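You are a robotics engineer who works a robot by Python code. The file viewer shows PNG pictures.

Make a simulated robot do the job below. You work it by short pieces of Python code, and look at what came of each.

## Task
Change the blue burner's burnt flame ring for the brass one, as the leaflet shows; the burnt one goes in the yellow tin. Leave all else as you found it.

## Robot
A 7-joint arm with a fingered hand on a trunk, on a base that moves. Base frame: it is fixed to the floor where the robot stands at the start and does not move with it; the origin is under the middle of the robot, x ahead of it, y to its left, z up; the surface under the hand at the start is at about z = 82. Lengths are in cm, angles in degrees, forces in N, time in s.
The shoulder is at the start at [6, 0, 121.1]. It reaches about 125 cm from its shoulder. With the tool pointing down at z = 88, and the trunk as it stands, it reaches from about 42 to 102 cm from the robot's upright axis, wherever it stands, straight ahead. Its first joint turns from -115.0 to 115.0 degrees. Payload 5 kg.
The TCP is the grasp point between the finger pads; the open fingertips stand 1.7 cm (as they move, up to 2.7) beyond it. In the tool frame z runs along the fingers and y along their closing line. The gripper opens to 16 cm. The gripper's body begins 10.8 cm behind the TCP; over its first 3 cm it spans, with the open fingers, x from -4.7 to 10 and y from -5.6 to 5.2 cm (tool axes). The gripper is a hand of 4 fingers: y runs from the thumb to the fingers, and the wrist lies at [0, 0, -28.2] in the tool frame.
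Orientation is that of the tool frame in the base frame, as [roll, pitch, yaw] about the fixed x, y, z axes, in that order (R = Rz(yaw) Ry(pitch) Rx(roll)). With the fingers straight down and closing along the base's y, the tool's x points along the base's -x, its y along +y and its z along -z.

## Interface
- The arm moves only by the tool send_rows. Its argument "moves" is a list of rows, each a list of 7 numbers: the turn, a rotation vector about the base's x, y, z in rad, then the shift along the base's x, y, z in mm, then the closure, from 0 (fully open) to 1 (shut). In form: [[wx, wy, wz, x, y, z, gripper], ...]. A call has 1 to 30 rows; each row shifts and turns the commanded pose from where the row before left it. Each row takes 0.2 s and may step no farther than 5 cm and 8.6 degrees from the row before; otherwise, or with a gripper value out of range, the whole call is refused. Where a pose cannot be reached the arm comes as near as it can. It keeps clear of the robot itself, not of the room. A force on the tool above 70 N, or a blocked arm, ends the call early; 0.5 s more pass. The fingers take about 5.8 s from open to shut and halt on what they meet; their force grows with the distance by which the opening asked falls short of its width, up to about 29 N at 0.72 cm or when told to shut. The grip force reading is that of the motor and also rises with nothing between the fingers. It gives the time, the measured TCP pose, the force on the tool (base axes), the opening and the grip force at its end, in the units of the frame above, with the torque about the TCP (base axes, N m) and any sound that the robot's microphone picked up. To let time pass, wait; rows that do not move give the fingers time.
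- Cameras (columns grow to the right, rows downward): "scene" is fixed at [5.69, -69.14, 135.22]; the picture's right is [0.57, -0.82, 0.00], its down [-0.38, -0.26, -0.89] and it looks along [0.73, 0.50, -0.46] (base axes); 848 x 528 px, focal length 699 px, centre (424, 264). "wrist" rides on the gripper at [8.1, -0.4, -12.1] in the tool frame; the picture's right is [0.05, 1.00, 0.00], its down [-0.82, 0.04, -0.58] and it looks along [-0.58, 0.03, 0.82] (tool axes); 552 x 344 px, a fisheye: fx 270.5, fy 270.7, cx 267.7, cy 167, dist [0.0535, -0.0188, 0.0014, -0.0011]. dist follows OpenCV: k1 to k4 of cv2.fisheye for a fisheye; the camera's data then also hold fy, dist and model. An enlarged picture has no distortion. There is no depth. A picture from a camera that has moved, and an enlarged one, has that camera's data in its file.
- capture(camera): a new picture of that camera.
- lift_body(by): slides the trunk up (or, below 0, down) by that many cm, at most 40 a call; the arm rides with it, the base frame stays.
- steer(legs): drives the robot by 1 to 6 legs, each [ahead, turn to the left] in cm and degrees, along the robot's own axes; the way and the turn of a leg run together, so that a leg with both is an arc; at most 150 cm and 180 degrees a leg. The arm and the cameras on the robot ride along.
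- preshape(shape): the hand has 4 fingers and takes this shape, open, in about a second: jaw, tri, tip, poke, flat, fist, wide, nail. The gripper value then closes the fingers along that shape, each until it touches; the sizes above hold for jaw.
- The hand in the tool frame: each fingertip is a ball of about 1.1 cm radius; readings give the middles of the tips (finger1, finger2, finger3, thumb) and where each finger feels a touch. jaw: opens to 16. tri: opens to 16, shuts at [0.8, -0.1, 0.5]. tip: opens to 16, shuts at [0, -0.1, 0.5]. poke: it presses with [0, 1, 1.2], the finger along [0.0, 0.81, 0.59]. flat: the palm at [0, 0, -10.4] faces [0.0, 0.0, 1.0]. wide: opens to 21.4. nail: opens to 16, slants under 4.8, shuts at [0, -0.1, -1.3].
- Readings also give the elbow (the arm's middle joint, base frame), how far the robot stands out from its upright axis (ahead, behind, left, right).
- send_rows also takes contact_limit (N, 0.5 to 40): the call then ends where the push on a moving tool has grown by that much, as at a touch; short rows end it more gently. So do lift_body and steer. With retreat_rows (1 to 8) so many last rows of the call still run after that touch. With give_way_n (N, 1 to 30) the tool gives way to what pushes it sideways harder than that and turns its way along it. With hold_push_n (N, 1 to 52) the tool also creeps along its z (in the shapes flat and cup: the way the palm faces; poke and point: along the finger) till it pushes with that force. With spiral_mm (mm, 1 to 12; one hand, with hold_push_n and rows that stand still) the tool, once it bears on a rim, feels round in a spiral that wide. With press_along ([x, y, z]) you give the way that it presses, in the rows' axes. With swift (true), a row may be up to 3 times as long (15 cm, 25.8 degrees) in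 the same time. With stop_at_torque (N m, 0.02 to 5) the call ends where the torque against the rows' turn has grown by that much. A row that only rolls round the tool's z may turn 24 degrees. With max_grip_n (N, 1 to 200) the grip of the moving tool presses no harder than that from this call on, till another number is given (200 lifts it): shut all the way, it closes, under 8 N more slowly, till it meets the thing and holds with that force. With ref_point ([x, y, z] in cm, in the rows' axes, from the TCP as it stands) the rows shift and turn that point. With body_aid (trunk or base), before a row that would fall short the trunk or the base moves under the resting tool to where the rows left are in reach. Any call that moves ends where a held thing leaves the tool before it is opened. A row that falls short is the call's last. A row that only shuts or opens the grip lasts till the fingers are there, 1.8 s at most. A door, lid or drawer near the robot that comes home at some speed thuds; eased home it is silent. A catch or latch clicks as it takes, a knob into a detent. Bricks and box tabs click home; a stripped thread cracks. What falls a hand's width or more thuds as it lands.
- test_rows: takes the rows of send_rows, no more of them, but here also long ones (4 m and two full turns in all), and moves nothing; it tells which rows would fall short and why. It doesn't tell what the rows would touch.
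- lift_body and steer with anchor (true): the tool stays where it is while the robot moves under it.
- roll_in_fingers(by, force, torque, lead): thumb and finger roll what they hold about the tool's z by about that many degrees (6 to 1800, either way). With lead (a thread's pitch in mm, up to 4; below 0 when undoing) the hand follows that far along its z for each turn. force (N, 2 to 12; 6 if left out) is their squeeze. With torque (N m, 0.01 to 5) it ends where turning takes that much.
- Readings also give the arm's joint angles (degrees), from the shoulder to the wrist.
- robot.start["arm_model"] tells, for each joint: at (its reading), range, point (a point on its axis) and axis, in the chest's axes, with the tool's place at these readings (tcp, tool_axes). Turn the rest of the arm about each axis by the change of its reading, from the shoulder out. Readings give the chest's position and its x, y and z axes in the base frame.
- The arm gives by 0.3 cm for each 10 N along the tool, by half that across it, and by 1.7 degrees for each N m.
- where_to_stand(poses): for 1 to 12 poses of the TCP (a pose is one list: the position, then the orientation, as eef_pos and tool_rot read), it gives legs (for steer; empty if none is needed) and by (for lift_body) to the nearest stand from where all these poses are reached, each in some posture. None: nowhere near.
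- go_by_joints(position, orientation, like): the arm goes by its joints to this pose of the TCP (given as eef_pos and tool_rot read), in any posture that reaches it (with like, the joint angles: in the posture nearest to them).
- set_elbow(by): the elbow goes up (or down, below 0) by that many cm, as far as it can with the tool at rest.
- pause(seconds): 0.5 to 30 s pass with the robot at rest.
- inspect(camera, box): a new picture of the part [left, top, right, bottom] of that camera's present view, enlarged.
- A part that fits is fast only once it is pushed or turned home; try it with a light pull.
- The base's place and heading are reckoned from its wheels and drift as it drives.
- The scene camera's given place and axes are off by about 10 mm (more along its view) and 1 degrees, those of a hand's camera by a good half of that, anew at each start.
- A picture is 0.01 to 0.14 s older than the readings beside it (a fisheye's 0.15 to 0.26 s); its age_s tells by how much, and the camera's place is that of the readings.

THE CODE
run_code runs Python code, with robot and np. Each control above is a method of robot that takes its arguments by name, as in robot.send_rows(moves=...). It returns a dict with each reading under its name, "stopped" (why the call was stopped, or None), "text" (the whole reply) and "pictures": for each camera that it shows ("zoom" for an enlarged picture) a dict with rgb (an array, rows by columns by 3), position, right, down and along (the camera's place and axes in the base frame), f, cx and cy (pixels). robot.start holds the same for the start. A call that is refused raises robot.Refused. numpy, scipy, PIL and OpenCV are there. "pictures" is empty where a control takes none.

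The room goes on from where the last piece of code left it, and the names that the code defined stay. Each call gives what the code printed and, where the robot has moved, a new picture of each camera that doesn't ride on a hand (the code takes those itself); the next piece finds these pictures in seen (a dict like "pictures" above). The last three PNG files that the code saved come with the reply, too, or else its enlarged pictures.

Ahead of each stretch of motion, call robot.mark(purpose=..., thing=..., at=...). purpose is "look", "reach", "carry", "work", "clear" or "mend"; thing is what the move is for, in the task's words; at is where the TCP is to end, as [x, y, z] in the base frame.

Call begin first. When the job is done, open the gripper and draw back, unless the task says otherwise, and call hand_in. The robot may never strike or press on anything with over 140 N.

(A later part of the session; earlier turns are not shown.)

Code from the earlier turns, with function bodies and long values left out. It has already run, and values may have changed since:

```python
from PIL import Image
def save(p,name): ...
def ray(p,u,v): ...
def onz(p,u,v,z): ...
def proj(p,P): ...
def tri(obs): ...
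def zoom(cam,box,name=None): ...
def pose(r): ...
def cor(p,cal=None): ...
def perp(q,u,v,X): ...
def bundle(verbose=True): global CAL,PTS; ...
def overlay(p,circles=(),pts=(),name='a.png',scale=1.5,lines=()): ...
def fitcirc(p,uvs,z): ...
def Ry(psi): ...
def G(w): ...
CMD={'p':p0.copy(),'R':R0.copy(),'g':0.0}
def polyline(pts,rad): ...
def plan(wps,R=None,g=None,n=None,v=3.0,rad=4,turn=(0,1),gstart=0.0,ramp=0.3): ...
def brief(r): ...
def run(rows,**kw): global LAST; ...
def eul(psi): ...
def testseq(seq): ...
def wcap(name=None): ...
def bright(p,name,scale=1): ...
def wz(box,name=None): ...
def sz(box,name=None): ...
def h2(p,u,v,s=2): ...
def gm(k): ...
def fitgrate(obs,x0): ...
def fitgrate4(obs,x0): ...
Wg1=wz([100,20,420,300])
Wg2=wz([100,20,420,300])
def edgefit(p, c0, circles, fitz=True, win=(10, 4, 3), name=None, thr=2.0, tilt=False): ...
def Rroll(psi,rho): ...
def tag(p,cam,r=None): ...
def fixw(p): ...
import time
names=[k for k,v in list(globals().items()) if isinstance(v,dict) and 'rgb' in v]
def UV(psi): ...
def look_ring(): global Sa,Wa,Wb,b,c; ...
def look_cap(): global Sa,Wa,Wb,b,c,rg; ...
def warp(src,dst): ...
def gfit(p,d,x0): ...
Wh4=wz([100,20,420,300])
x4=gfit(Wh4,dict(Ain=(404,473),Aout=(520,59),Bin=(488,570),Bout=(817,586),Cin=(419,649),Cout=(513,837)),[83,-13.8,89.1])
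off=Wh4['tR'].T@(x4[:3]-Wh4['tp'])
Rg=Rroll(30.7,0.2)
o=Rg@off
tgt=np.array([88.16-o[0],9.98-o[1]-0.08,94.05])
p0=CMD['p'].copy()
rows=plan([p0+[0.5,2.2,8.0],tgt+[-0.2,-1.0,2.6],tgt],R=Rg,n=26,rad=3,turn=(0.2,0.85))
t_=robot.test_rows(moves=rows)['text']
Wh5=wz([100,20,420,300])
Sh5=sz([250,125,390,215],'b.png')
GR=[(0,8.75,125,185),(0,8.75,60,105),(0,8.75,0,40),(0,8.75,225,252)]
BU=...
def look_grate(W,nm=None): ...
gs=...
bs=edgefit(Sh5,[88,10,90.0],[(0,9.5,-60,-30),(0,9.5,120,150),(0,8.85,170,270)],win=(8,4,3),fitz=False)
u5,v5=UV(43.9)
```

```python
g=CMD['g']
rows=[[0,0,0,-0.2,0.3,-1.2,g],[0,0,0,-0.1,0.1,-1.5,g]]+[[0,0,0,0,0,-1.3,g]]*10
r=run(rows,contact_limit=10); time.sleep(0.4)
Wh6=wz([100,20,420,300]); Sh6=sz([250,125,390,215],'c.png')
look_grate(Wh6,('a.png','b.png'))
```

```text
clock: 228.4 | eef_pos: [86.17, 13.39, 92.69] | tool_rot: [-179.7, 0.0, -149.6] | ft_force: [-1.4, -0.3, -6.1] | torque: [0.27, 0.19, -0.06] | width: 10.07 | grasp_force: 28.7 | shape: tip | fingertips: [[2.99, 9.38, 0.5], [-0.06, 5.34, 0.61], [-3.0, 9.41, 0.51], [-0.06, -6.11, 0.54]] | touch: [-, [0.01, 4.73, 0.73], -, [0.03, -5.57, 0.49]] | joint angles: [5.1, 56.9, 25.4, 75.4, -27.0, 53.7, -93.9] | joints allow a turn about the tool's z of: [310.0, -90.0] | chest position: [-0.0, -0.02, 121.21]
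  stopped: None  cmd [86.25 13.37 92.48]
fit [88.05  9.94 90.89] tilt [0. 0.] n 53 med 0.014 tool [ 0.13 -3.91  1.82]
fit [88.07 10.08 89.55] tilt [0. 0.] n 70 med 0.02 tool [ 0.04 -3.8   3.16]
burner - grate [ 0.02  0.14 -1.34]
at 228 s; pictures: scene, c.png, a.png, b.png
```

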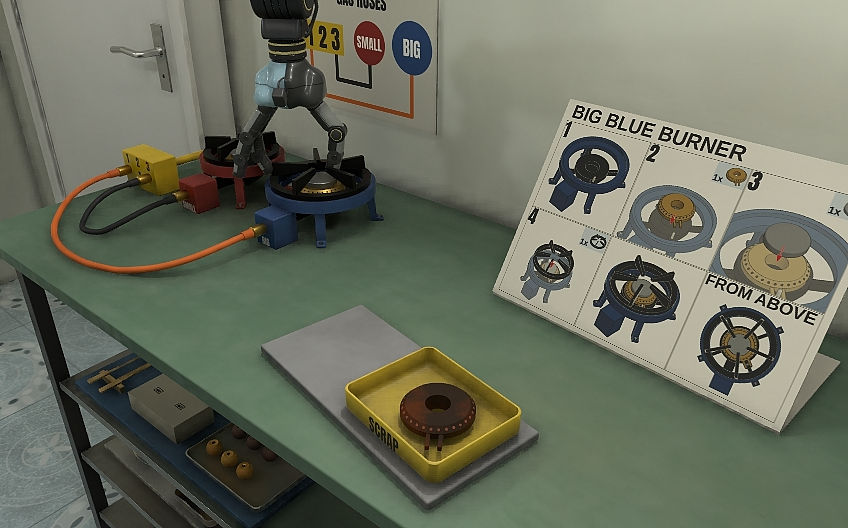

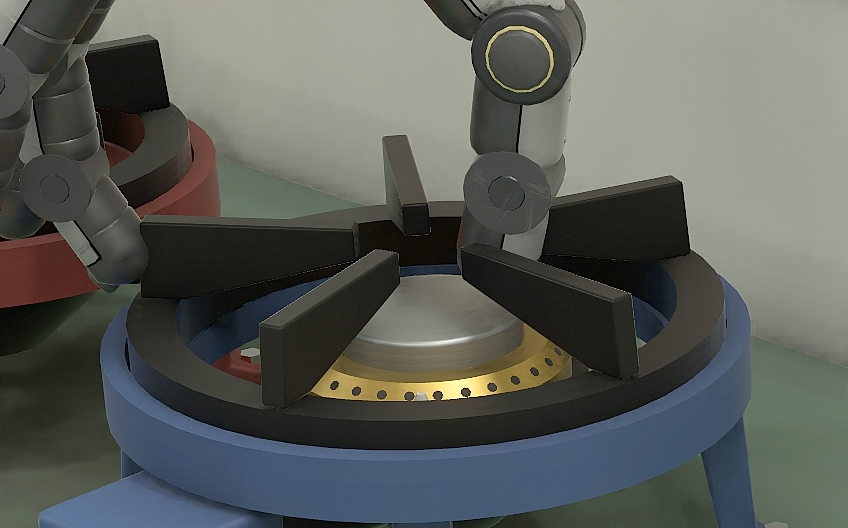

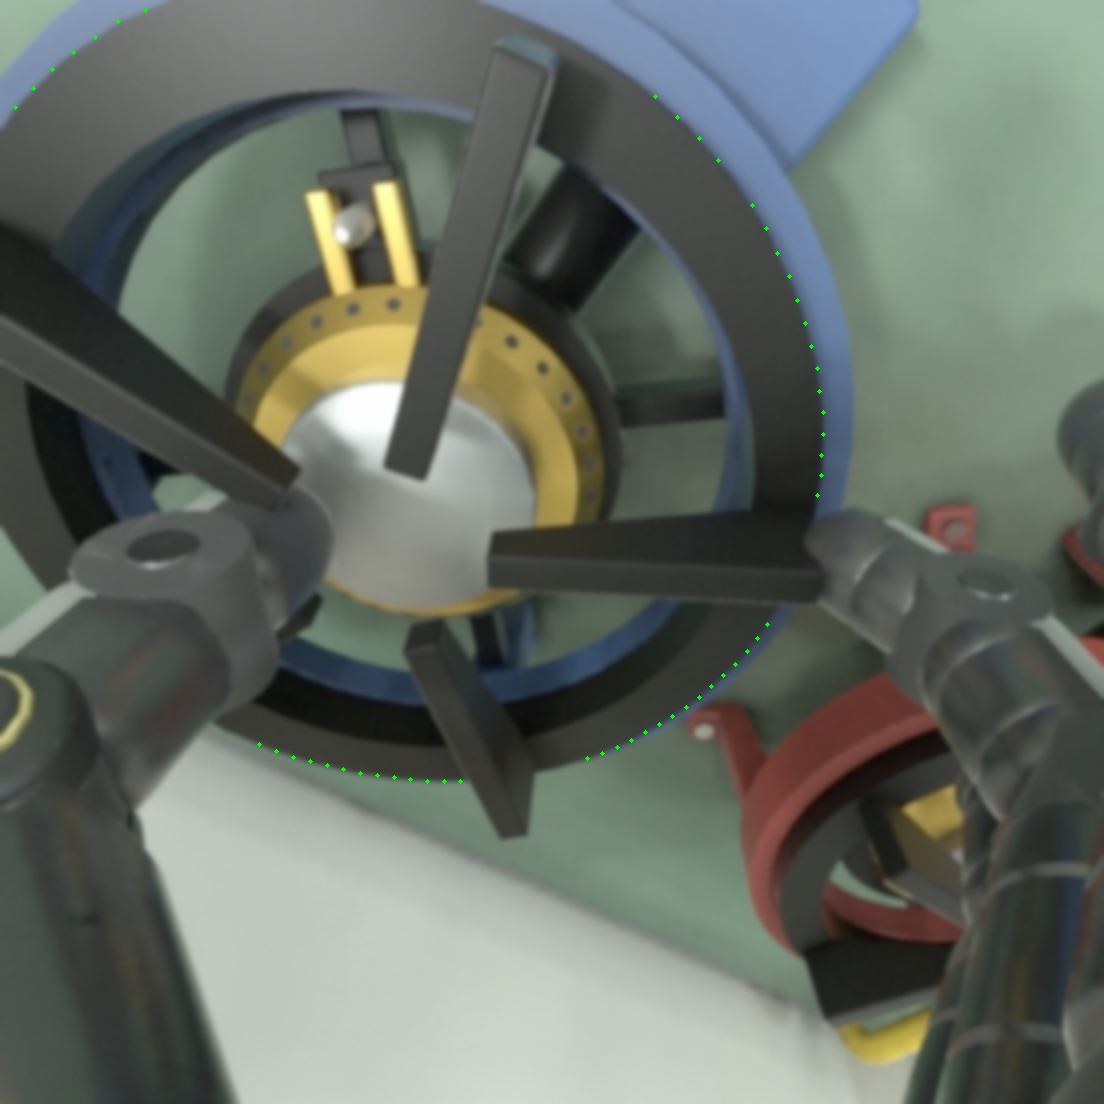

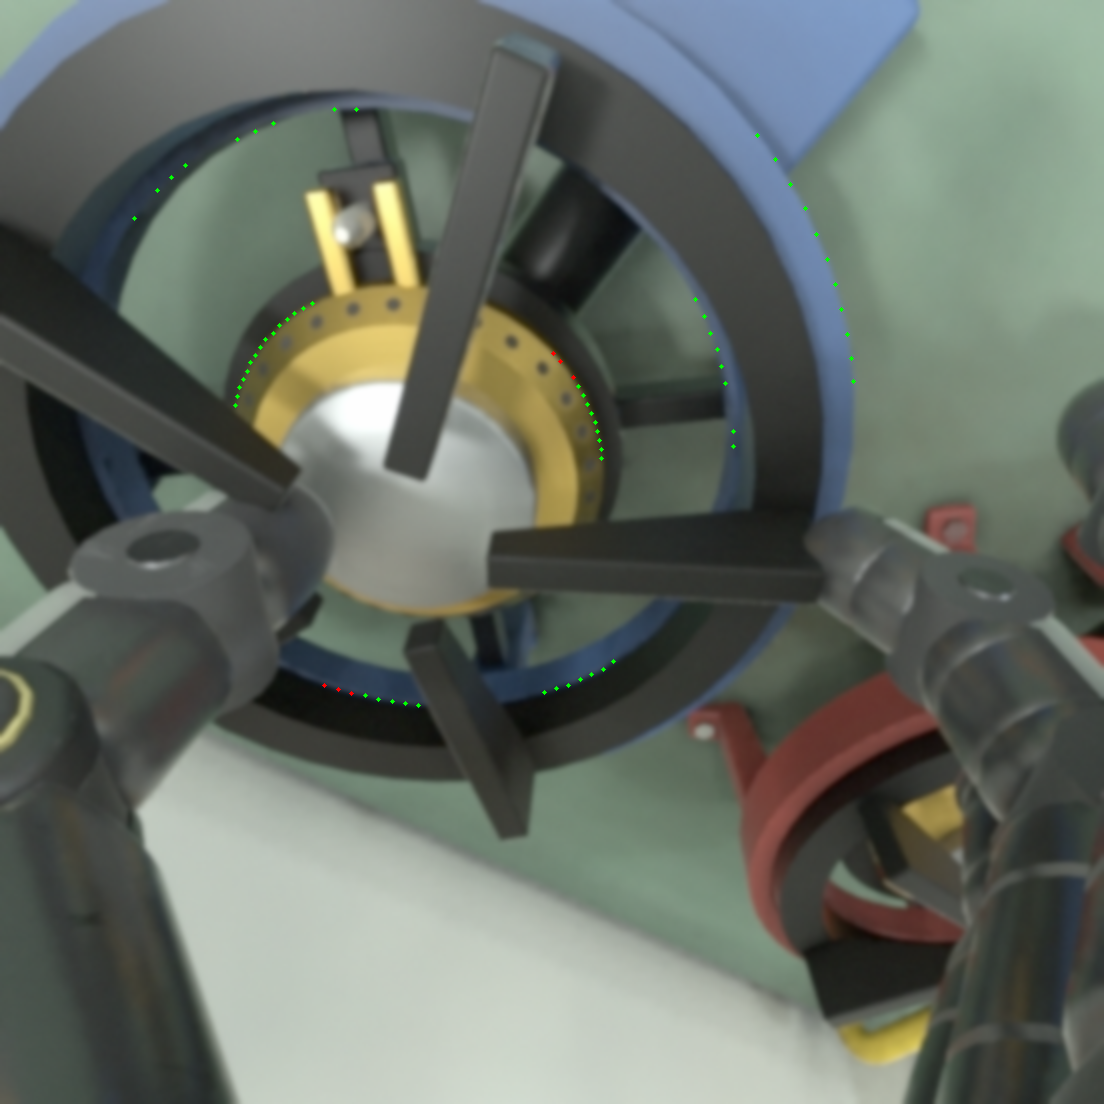

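```python
robot.mark(purpose='clear',thing='pan support',at=[70,8,106])
g=G(11.7)
r=run([[0,0,0,0,0,-0.6,g],[0,0,0,0,0,0,g],[0,0,0,0,0,0,g]])
assert r['width']>11.0 and r['grasp_force']<3
p0=CMD['p'].copy()
rows=plan([p0+[0,0,6.5],np.array([70,8,106.])],n=15,rad=3)
t_=robot.test_rows(moves=rows)['text']; assert t_.startswith('every row')
r=run(rows); time.sleep(0.5)
Sf=sz([250,125,390,215],'a.png'); Wf=wcap(); bright(Wf,'b.png',2)
S0_=robot.start['pictures']['scene']; S1_=robot.capture(camera='scene')['pictures']['scene']
d=np.abs(S1_['rgb'].astype(float)-S0_['rgb']).mean(2)
Image.fromarray(np.vstack([S0_['rgb'],np.repeat(np.clip(d*4,0,255).astype(np.uint8)[...,None],3,2)])).save('c.png')
```

```text
clock: 230.2 | eef_pos: [86.23, 13.44, 92.31] | tool_rot: [-179.7, -0.2, -149.8] | ft_force: [-0.3, 0.1, -1.0] | mean force: [0.14, -0.03, 0.33] | torque: [0.0, -0.02, -0.01] | width: 11.9 | grasp_force: 0.1 | shape: tip | fingertips: [[2.95, 12.31, -1.31], [-0.03, 6.96, 0.55], [-2.99, 12.59, -1.48], [-0.04, -7.24, 0.35]] | joint angles: [4.9, 57.2, 25.4, 75.2, -27.1, 53.6, -93.9] | joints allow a turn about the tool's z of: [310.0, -90.0] | chest position: [-0.01, 0.06, 121.23]
  stopped: None  cmd [86.25 13.37 92.42]
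clock: 233.5 | eef_pos: [69.75, 8.14, 106.1] | tool_rot: [-179.7, -0.1, -149.8] | ft_force: [0.7, -0.6, -0.4] | torque: [0.03, 0.03, -0.03] | width: 11.8 | grasp_force: 0.1 | shape: tip | fingertips: [[3.05, 12.26, -1.29], [-0.04, 6.94, 0.57], [-2.99, 12.59, -1.48], [-0.04, -7.24, 0.35]] | joint angles: [15.8, 32.2, 30.4, 104.5, -21.4, 49.0, -95.3] | joints allow a turn about the tool's z of: [330.0, -110.0] | chest position: [-0.03, 0.07, 121.23]
  stopped: None  cmd [ 70.   8. 106.]
at 233 s; pictures: scene, a.png, b.png, c.png
```

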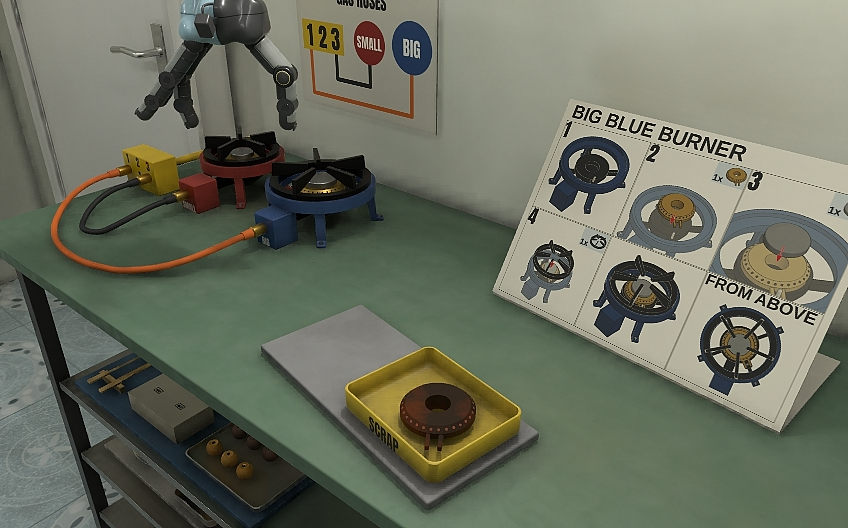

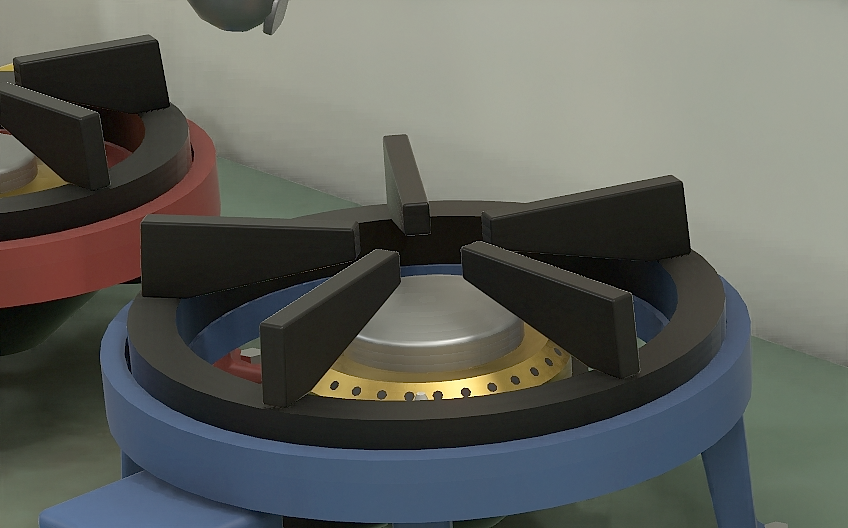

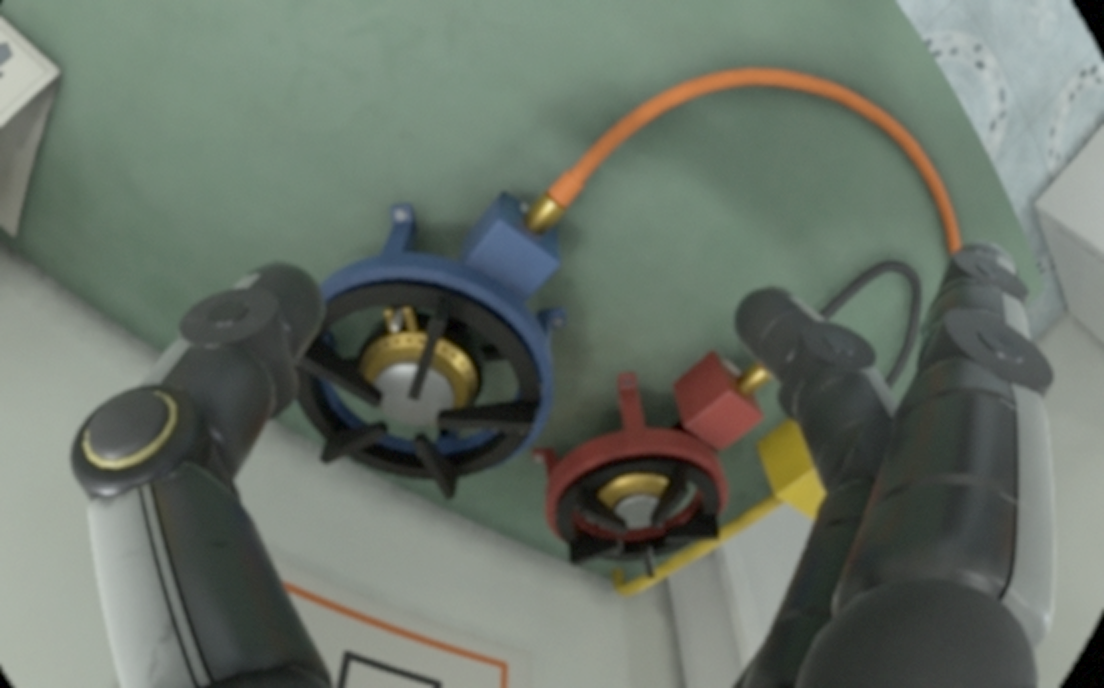

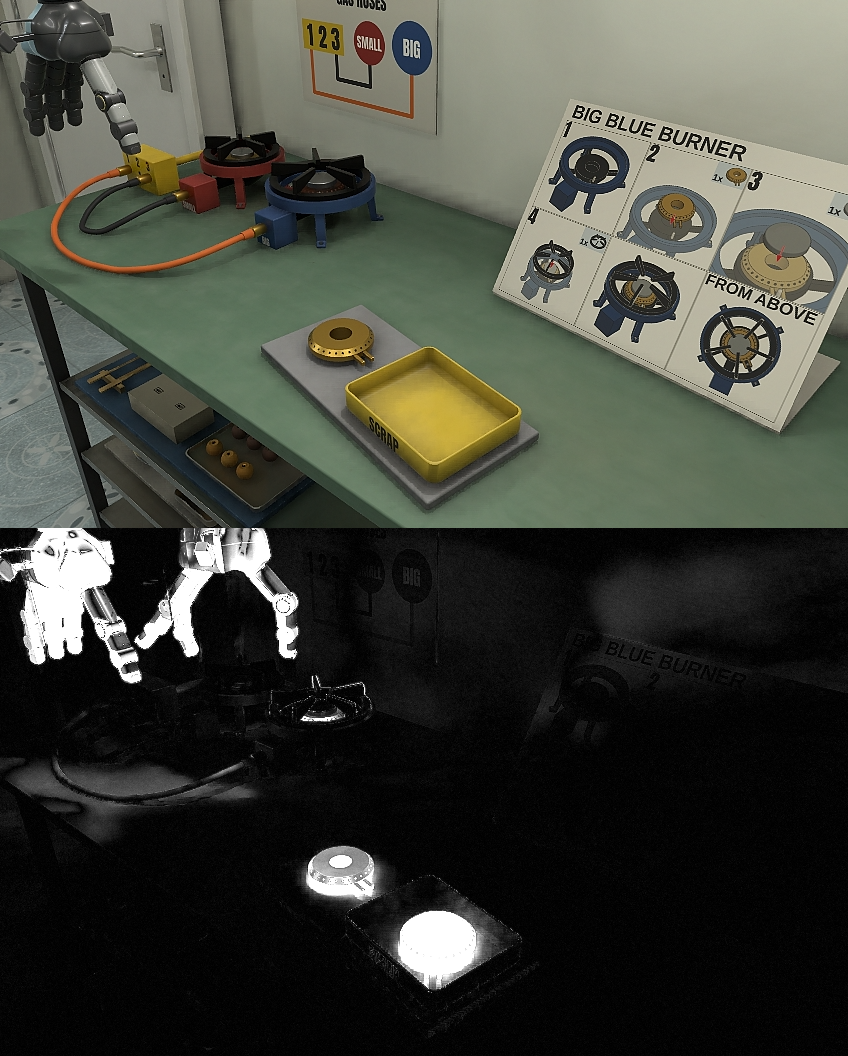

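```python
cand=[]
for k in names:
    v=globals()[k]
    if np.linalg.norm(np.array(v['position'])-np.array(Sf['position']))<0.5 and v['f']>2000 and not k.startswith(('Sc','Sr','St','Sn','Sb')):
        u_=proj(v,np.array([88,10,91.]))[0]
        if 200<u_[0]<650 and 100<u_[1]<430: cand.append((k,round(v['f'])))
print(cand)
src=globals()[cand[0][0]] if cand else S0_
A=warp(src,Sf); M=Sf['rgb'].copy()
for x0 in range(0,848,120): M[:,x0:x0+60]=A[:,x0:x0+60]
Image.fromarray((255*(np.vstack([A,M])/255.)**0.7).astype(np.uint8)).save('a.png')
sz([570,230,830,420],'b.png'); wz([140,95,290,255],'c.png');
```

```text
[('Sz0', 3209), ('Sz1', 8201), ('Sh2', 4100), ('Sh5', 4100), ('Sh6', 4100), ('Sh7', 3486), ('Sh8', 3209)]
at 233 s; pictures: a.png, b.png, c.png
```

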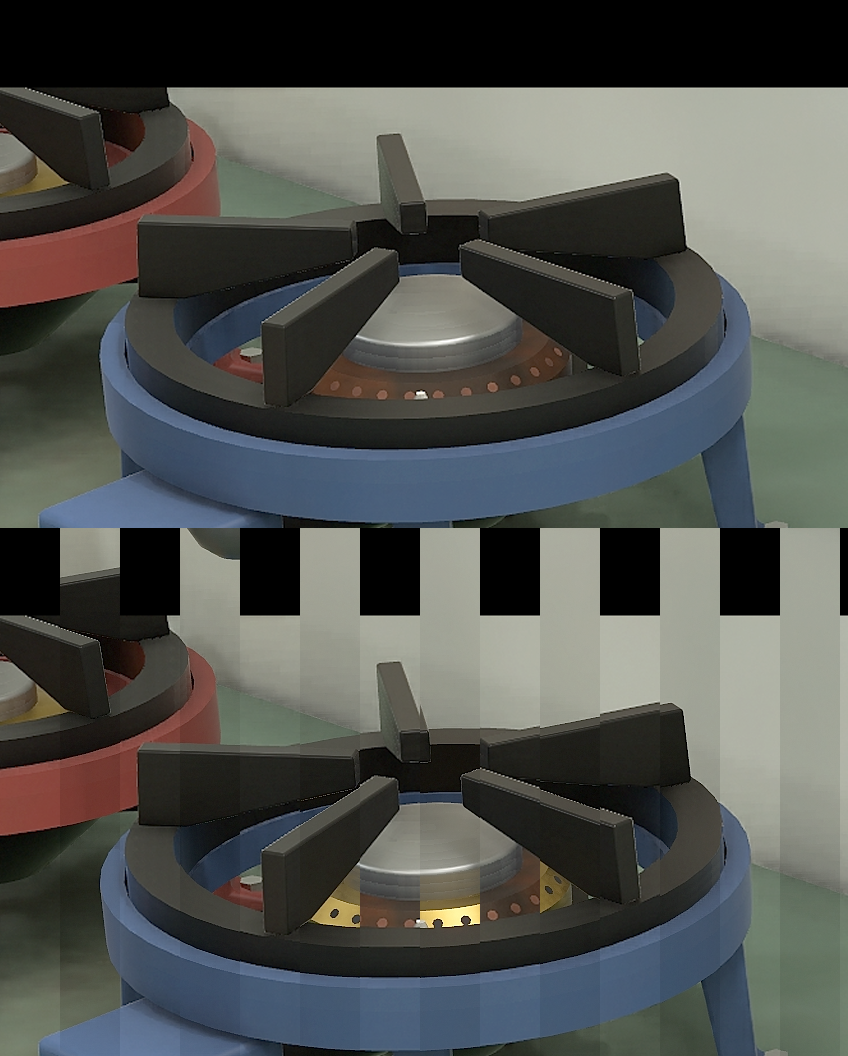

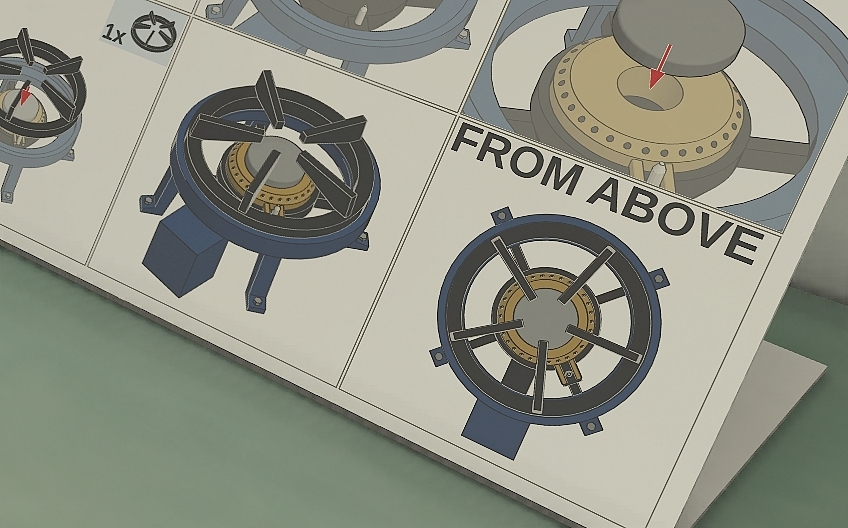

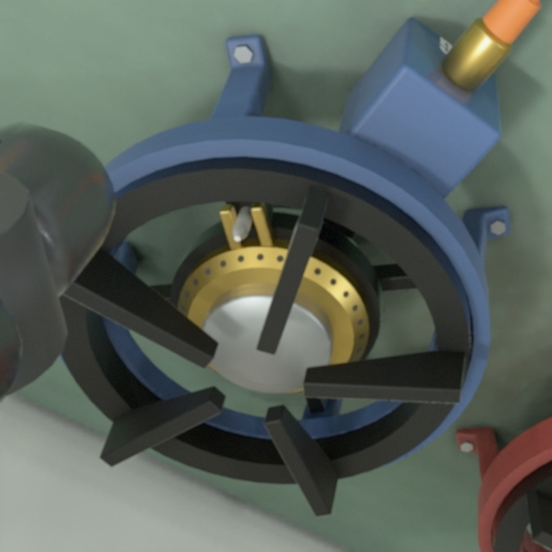

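Request:
hand_in()

```text
Handed in.
```

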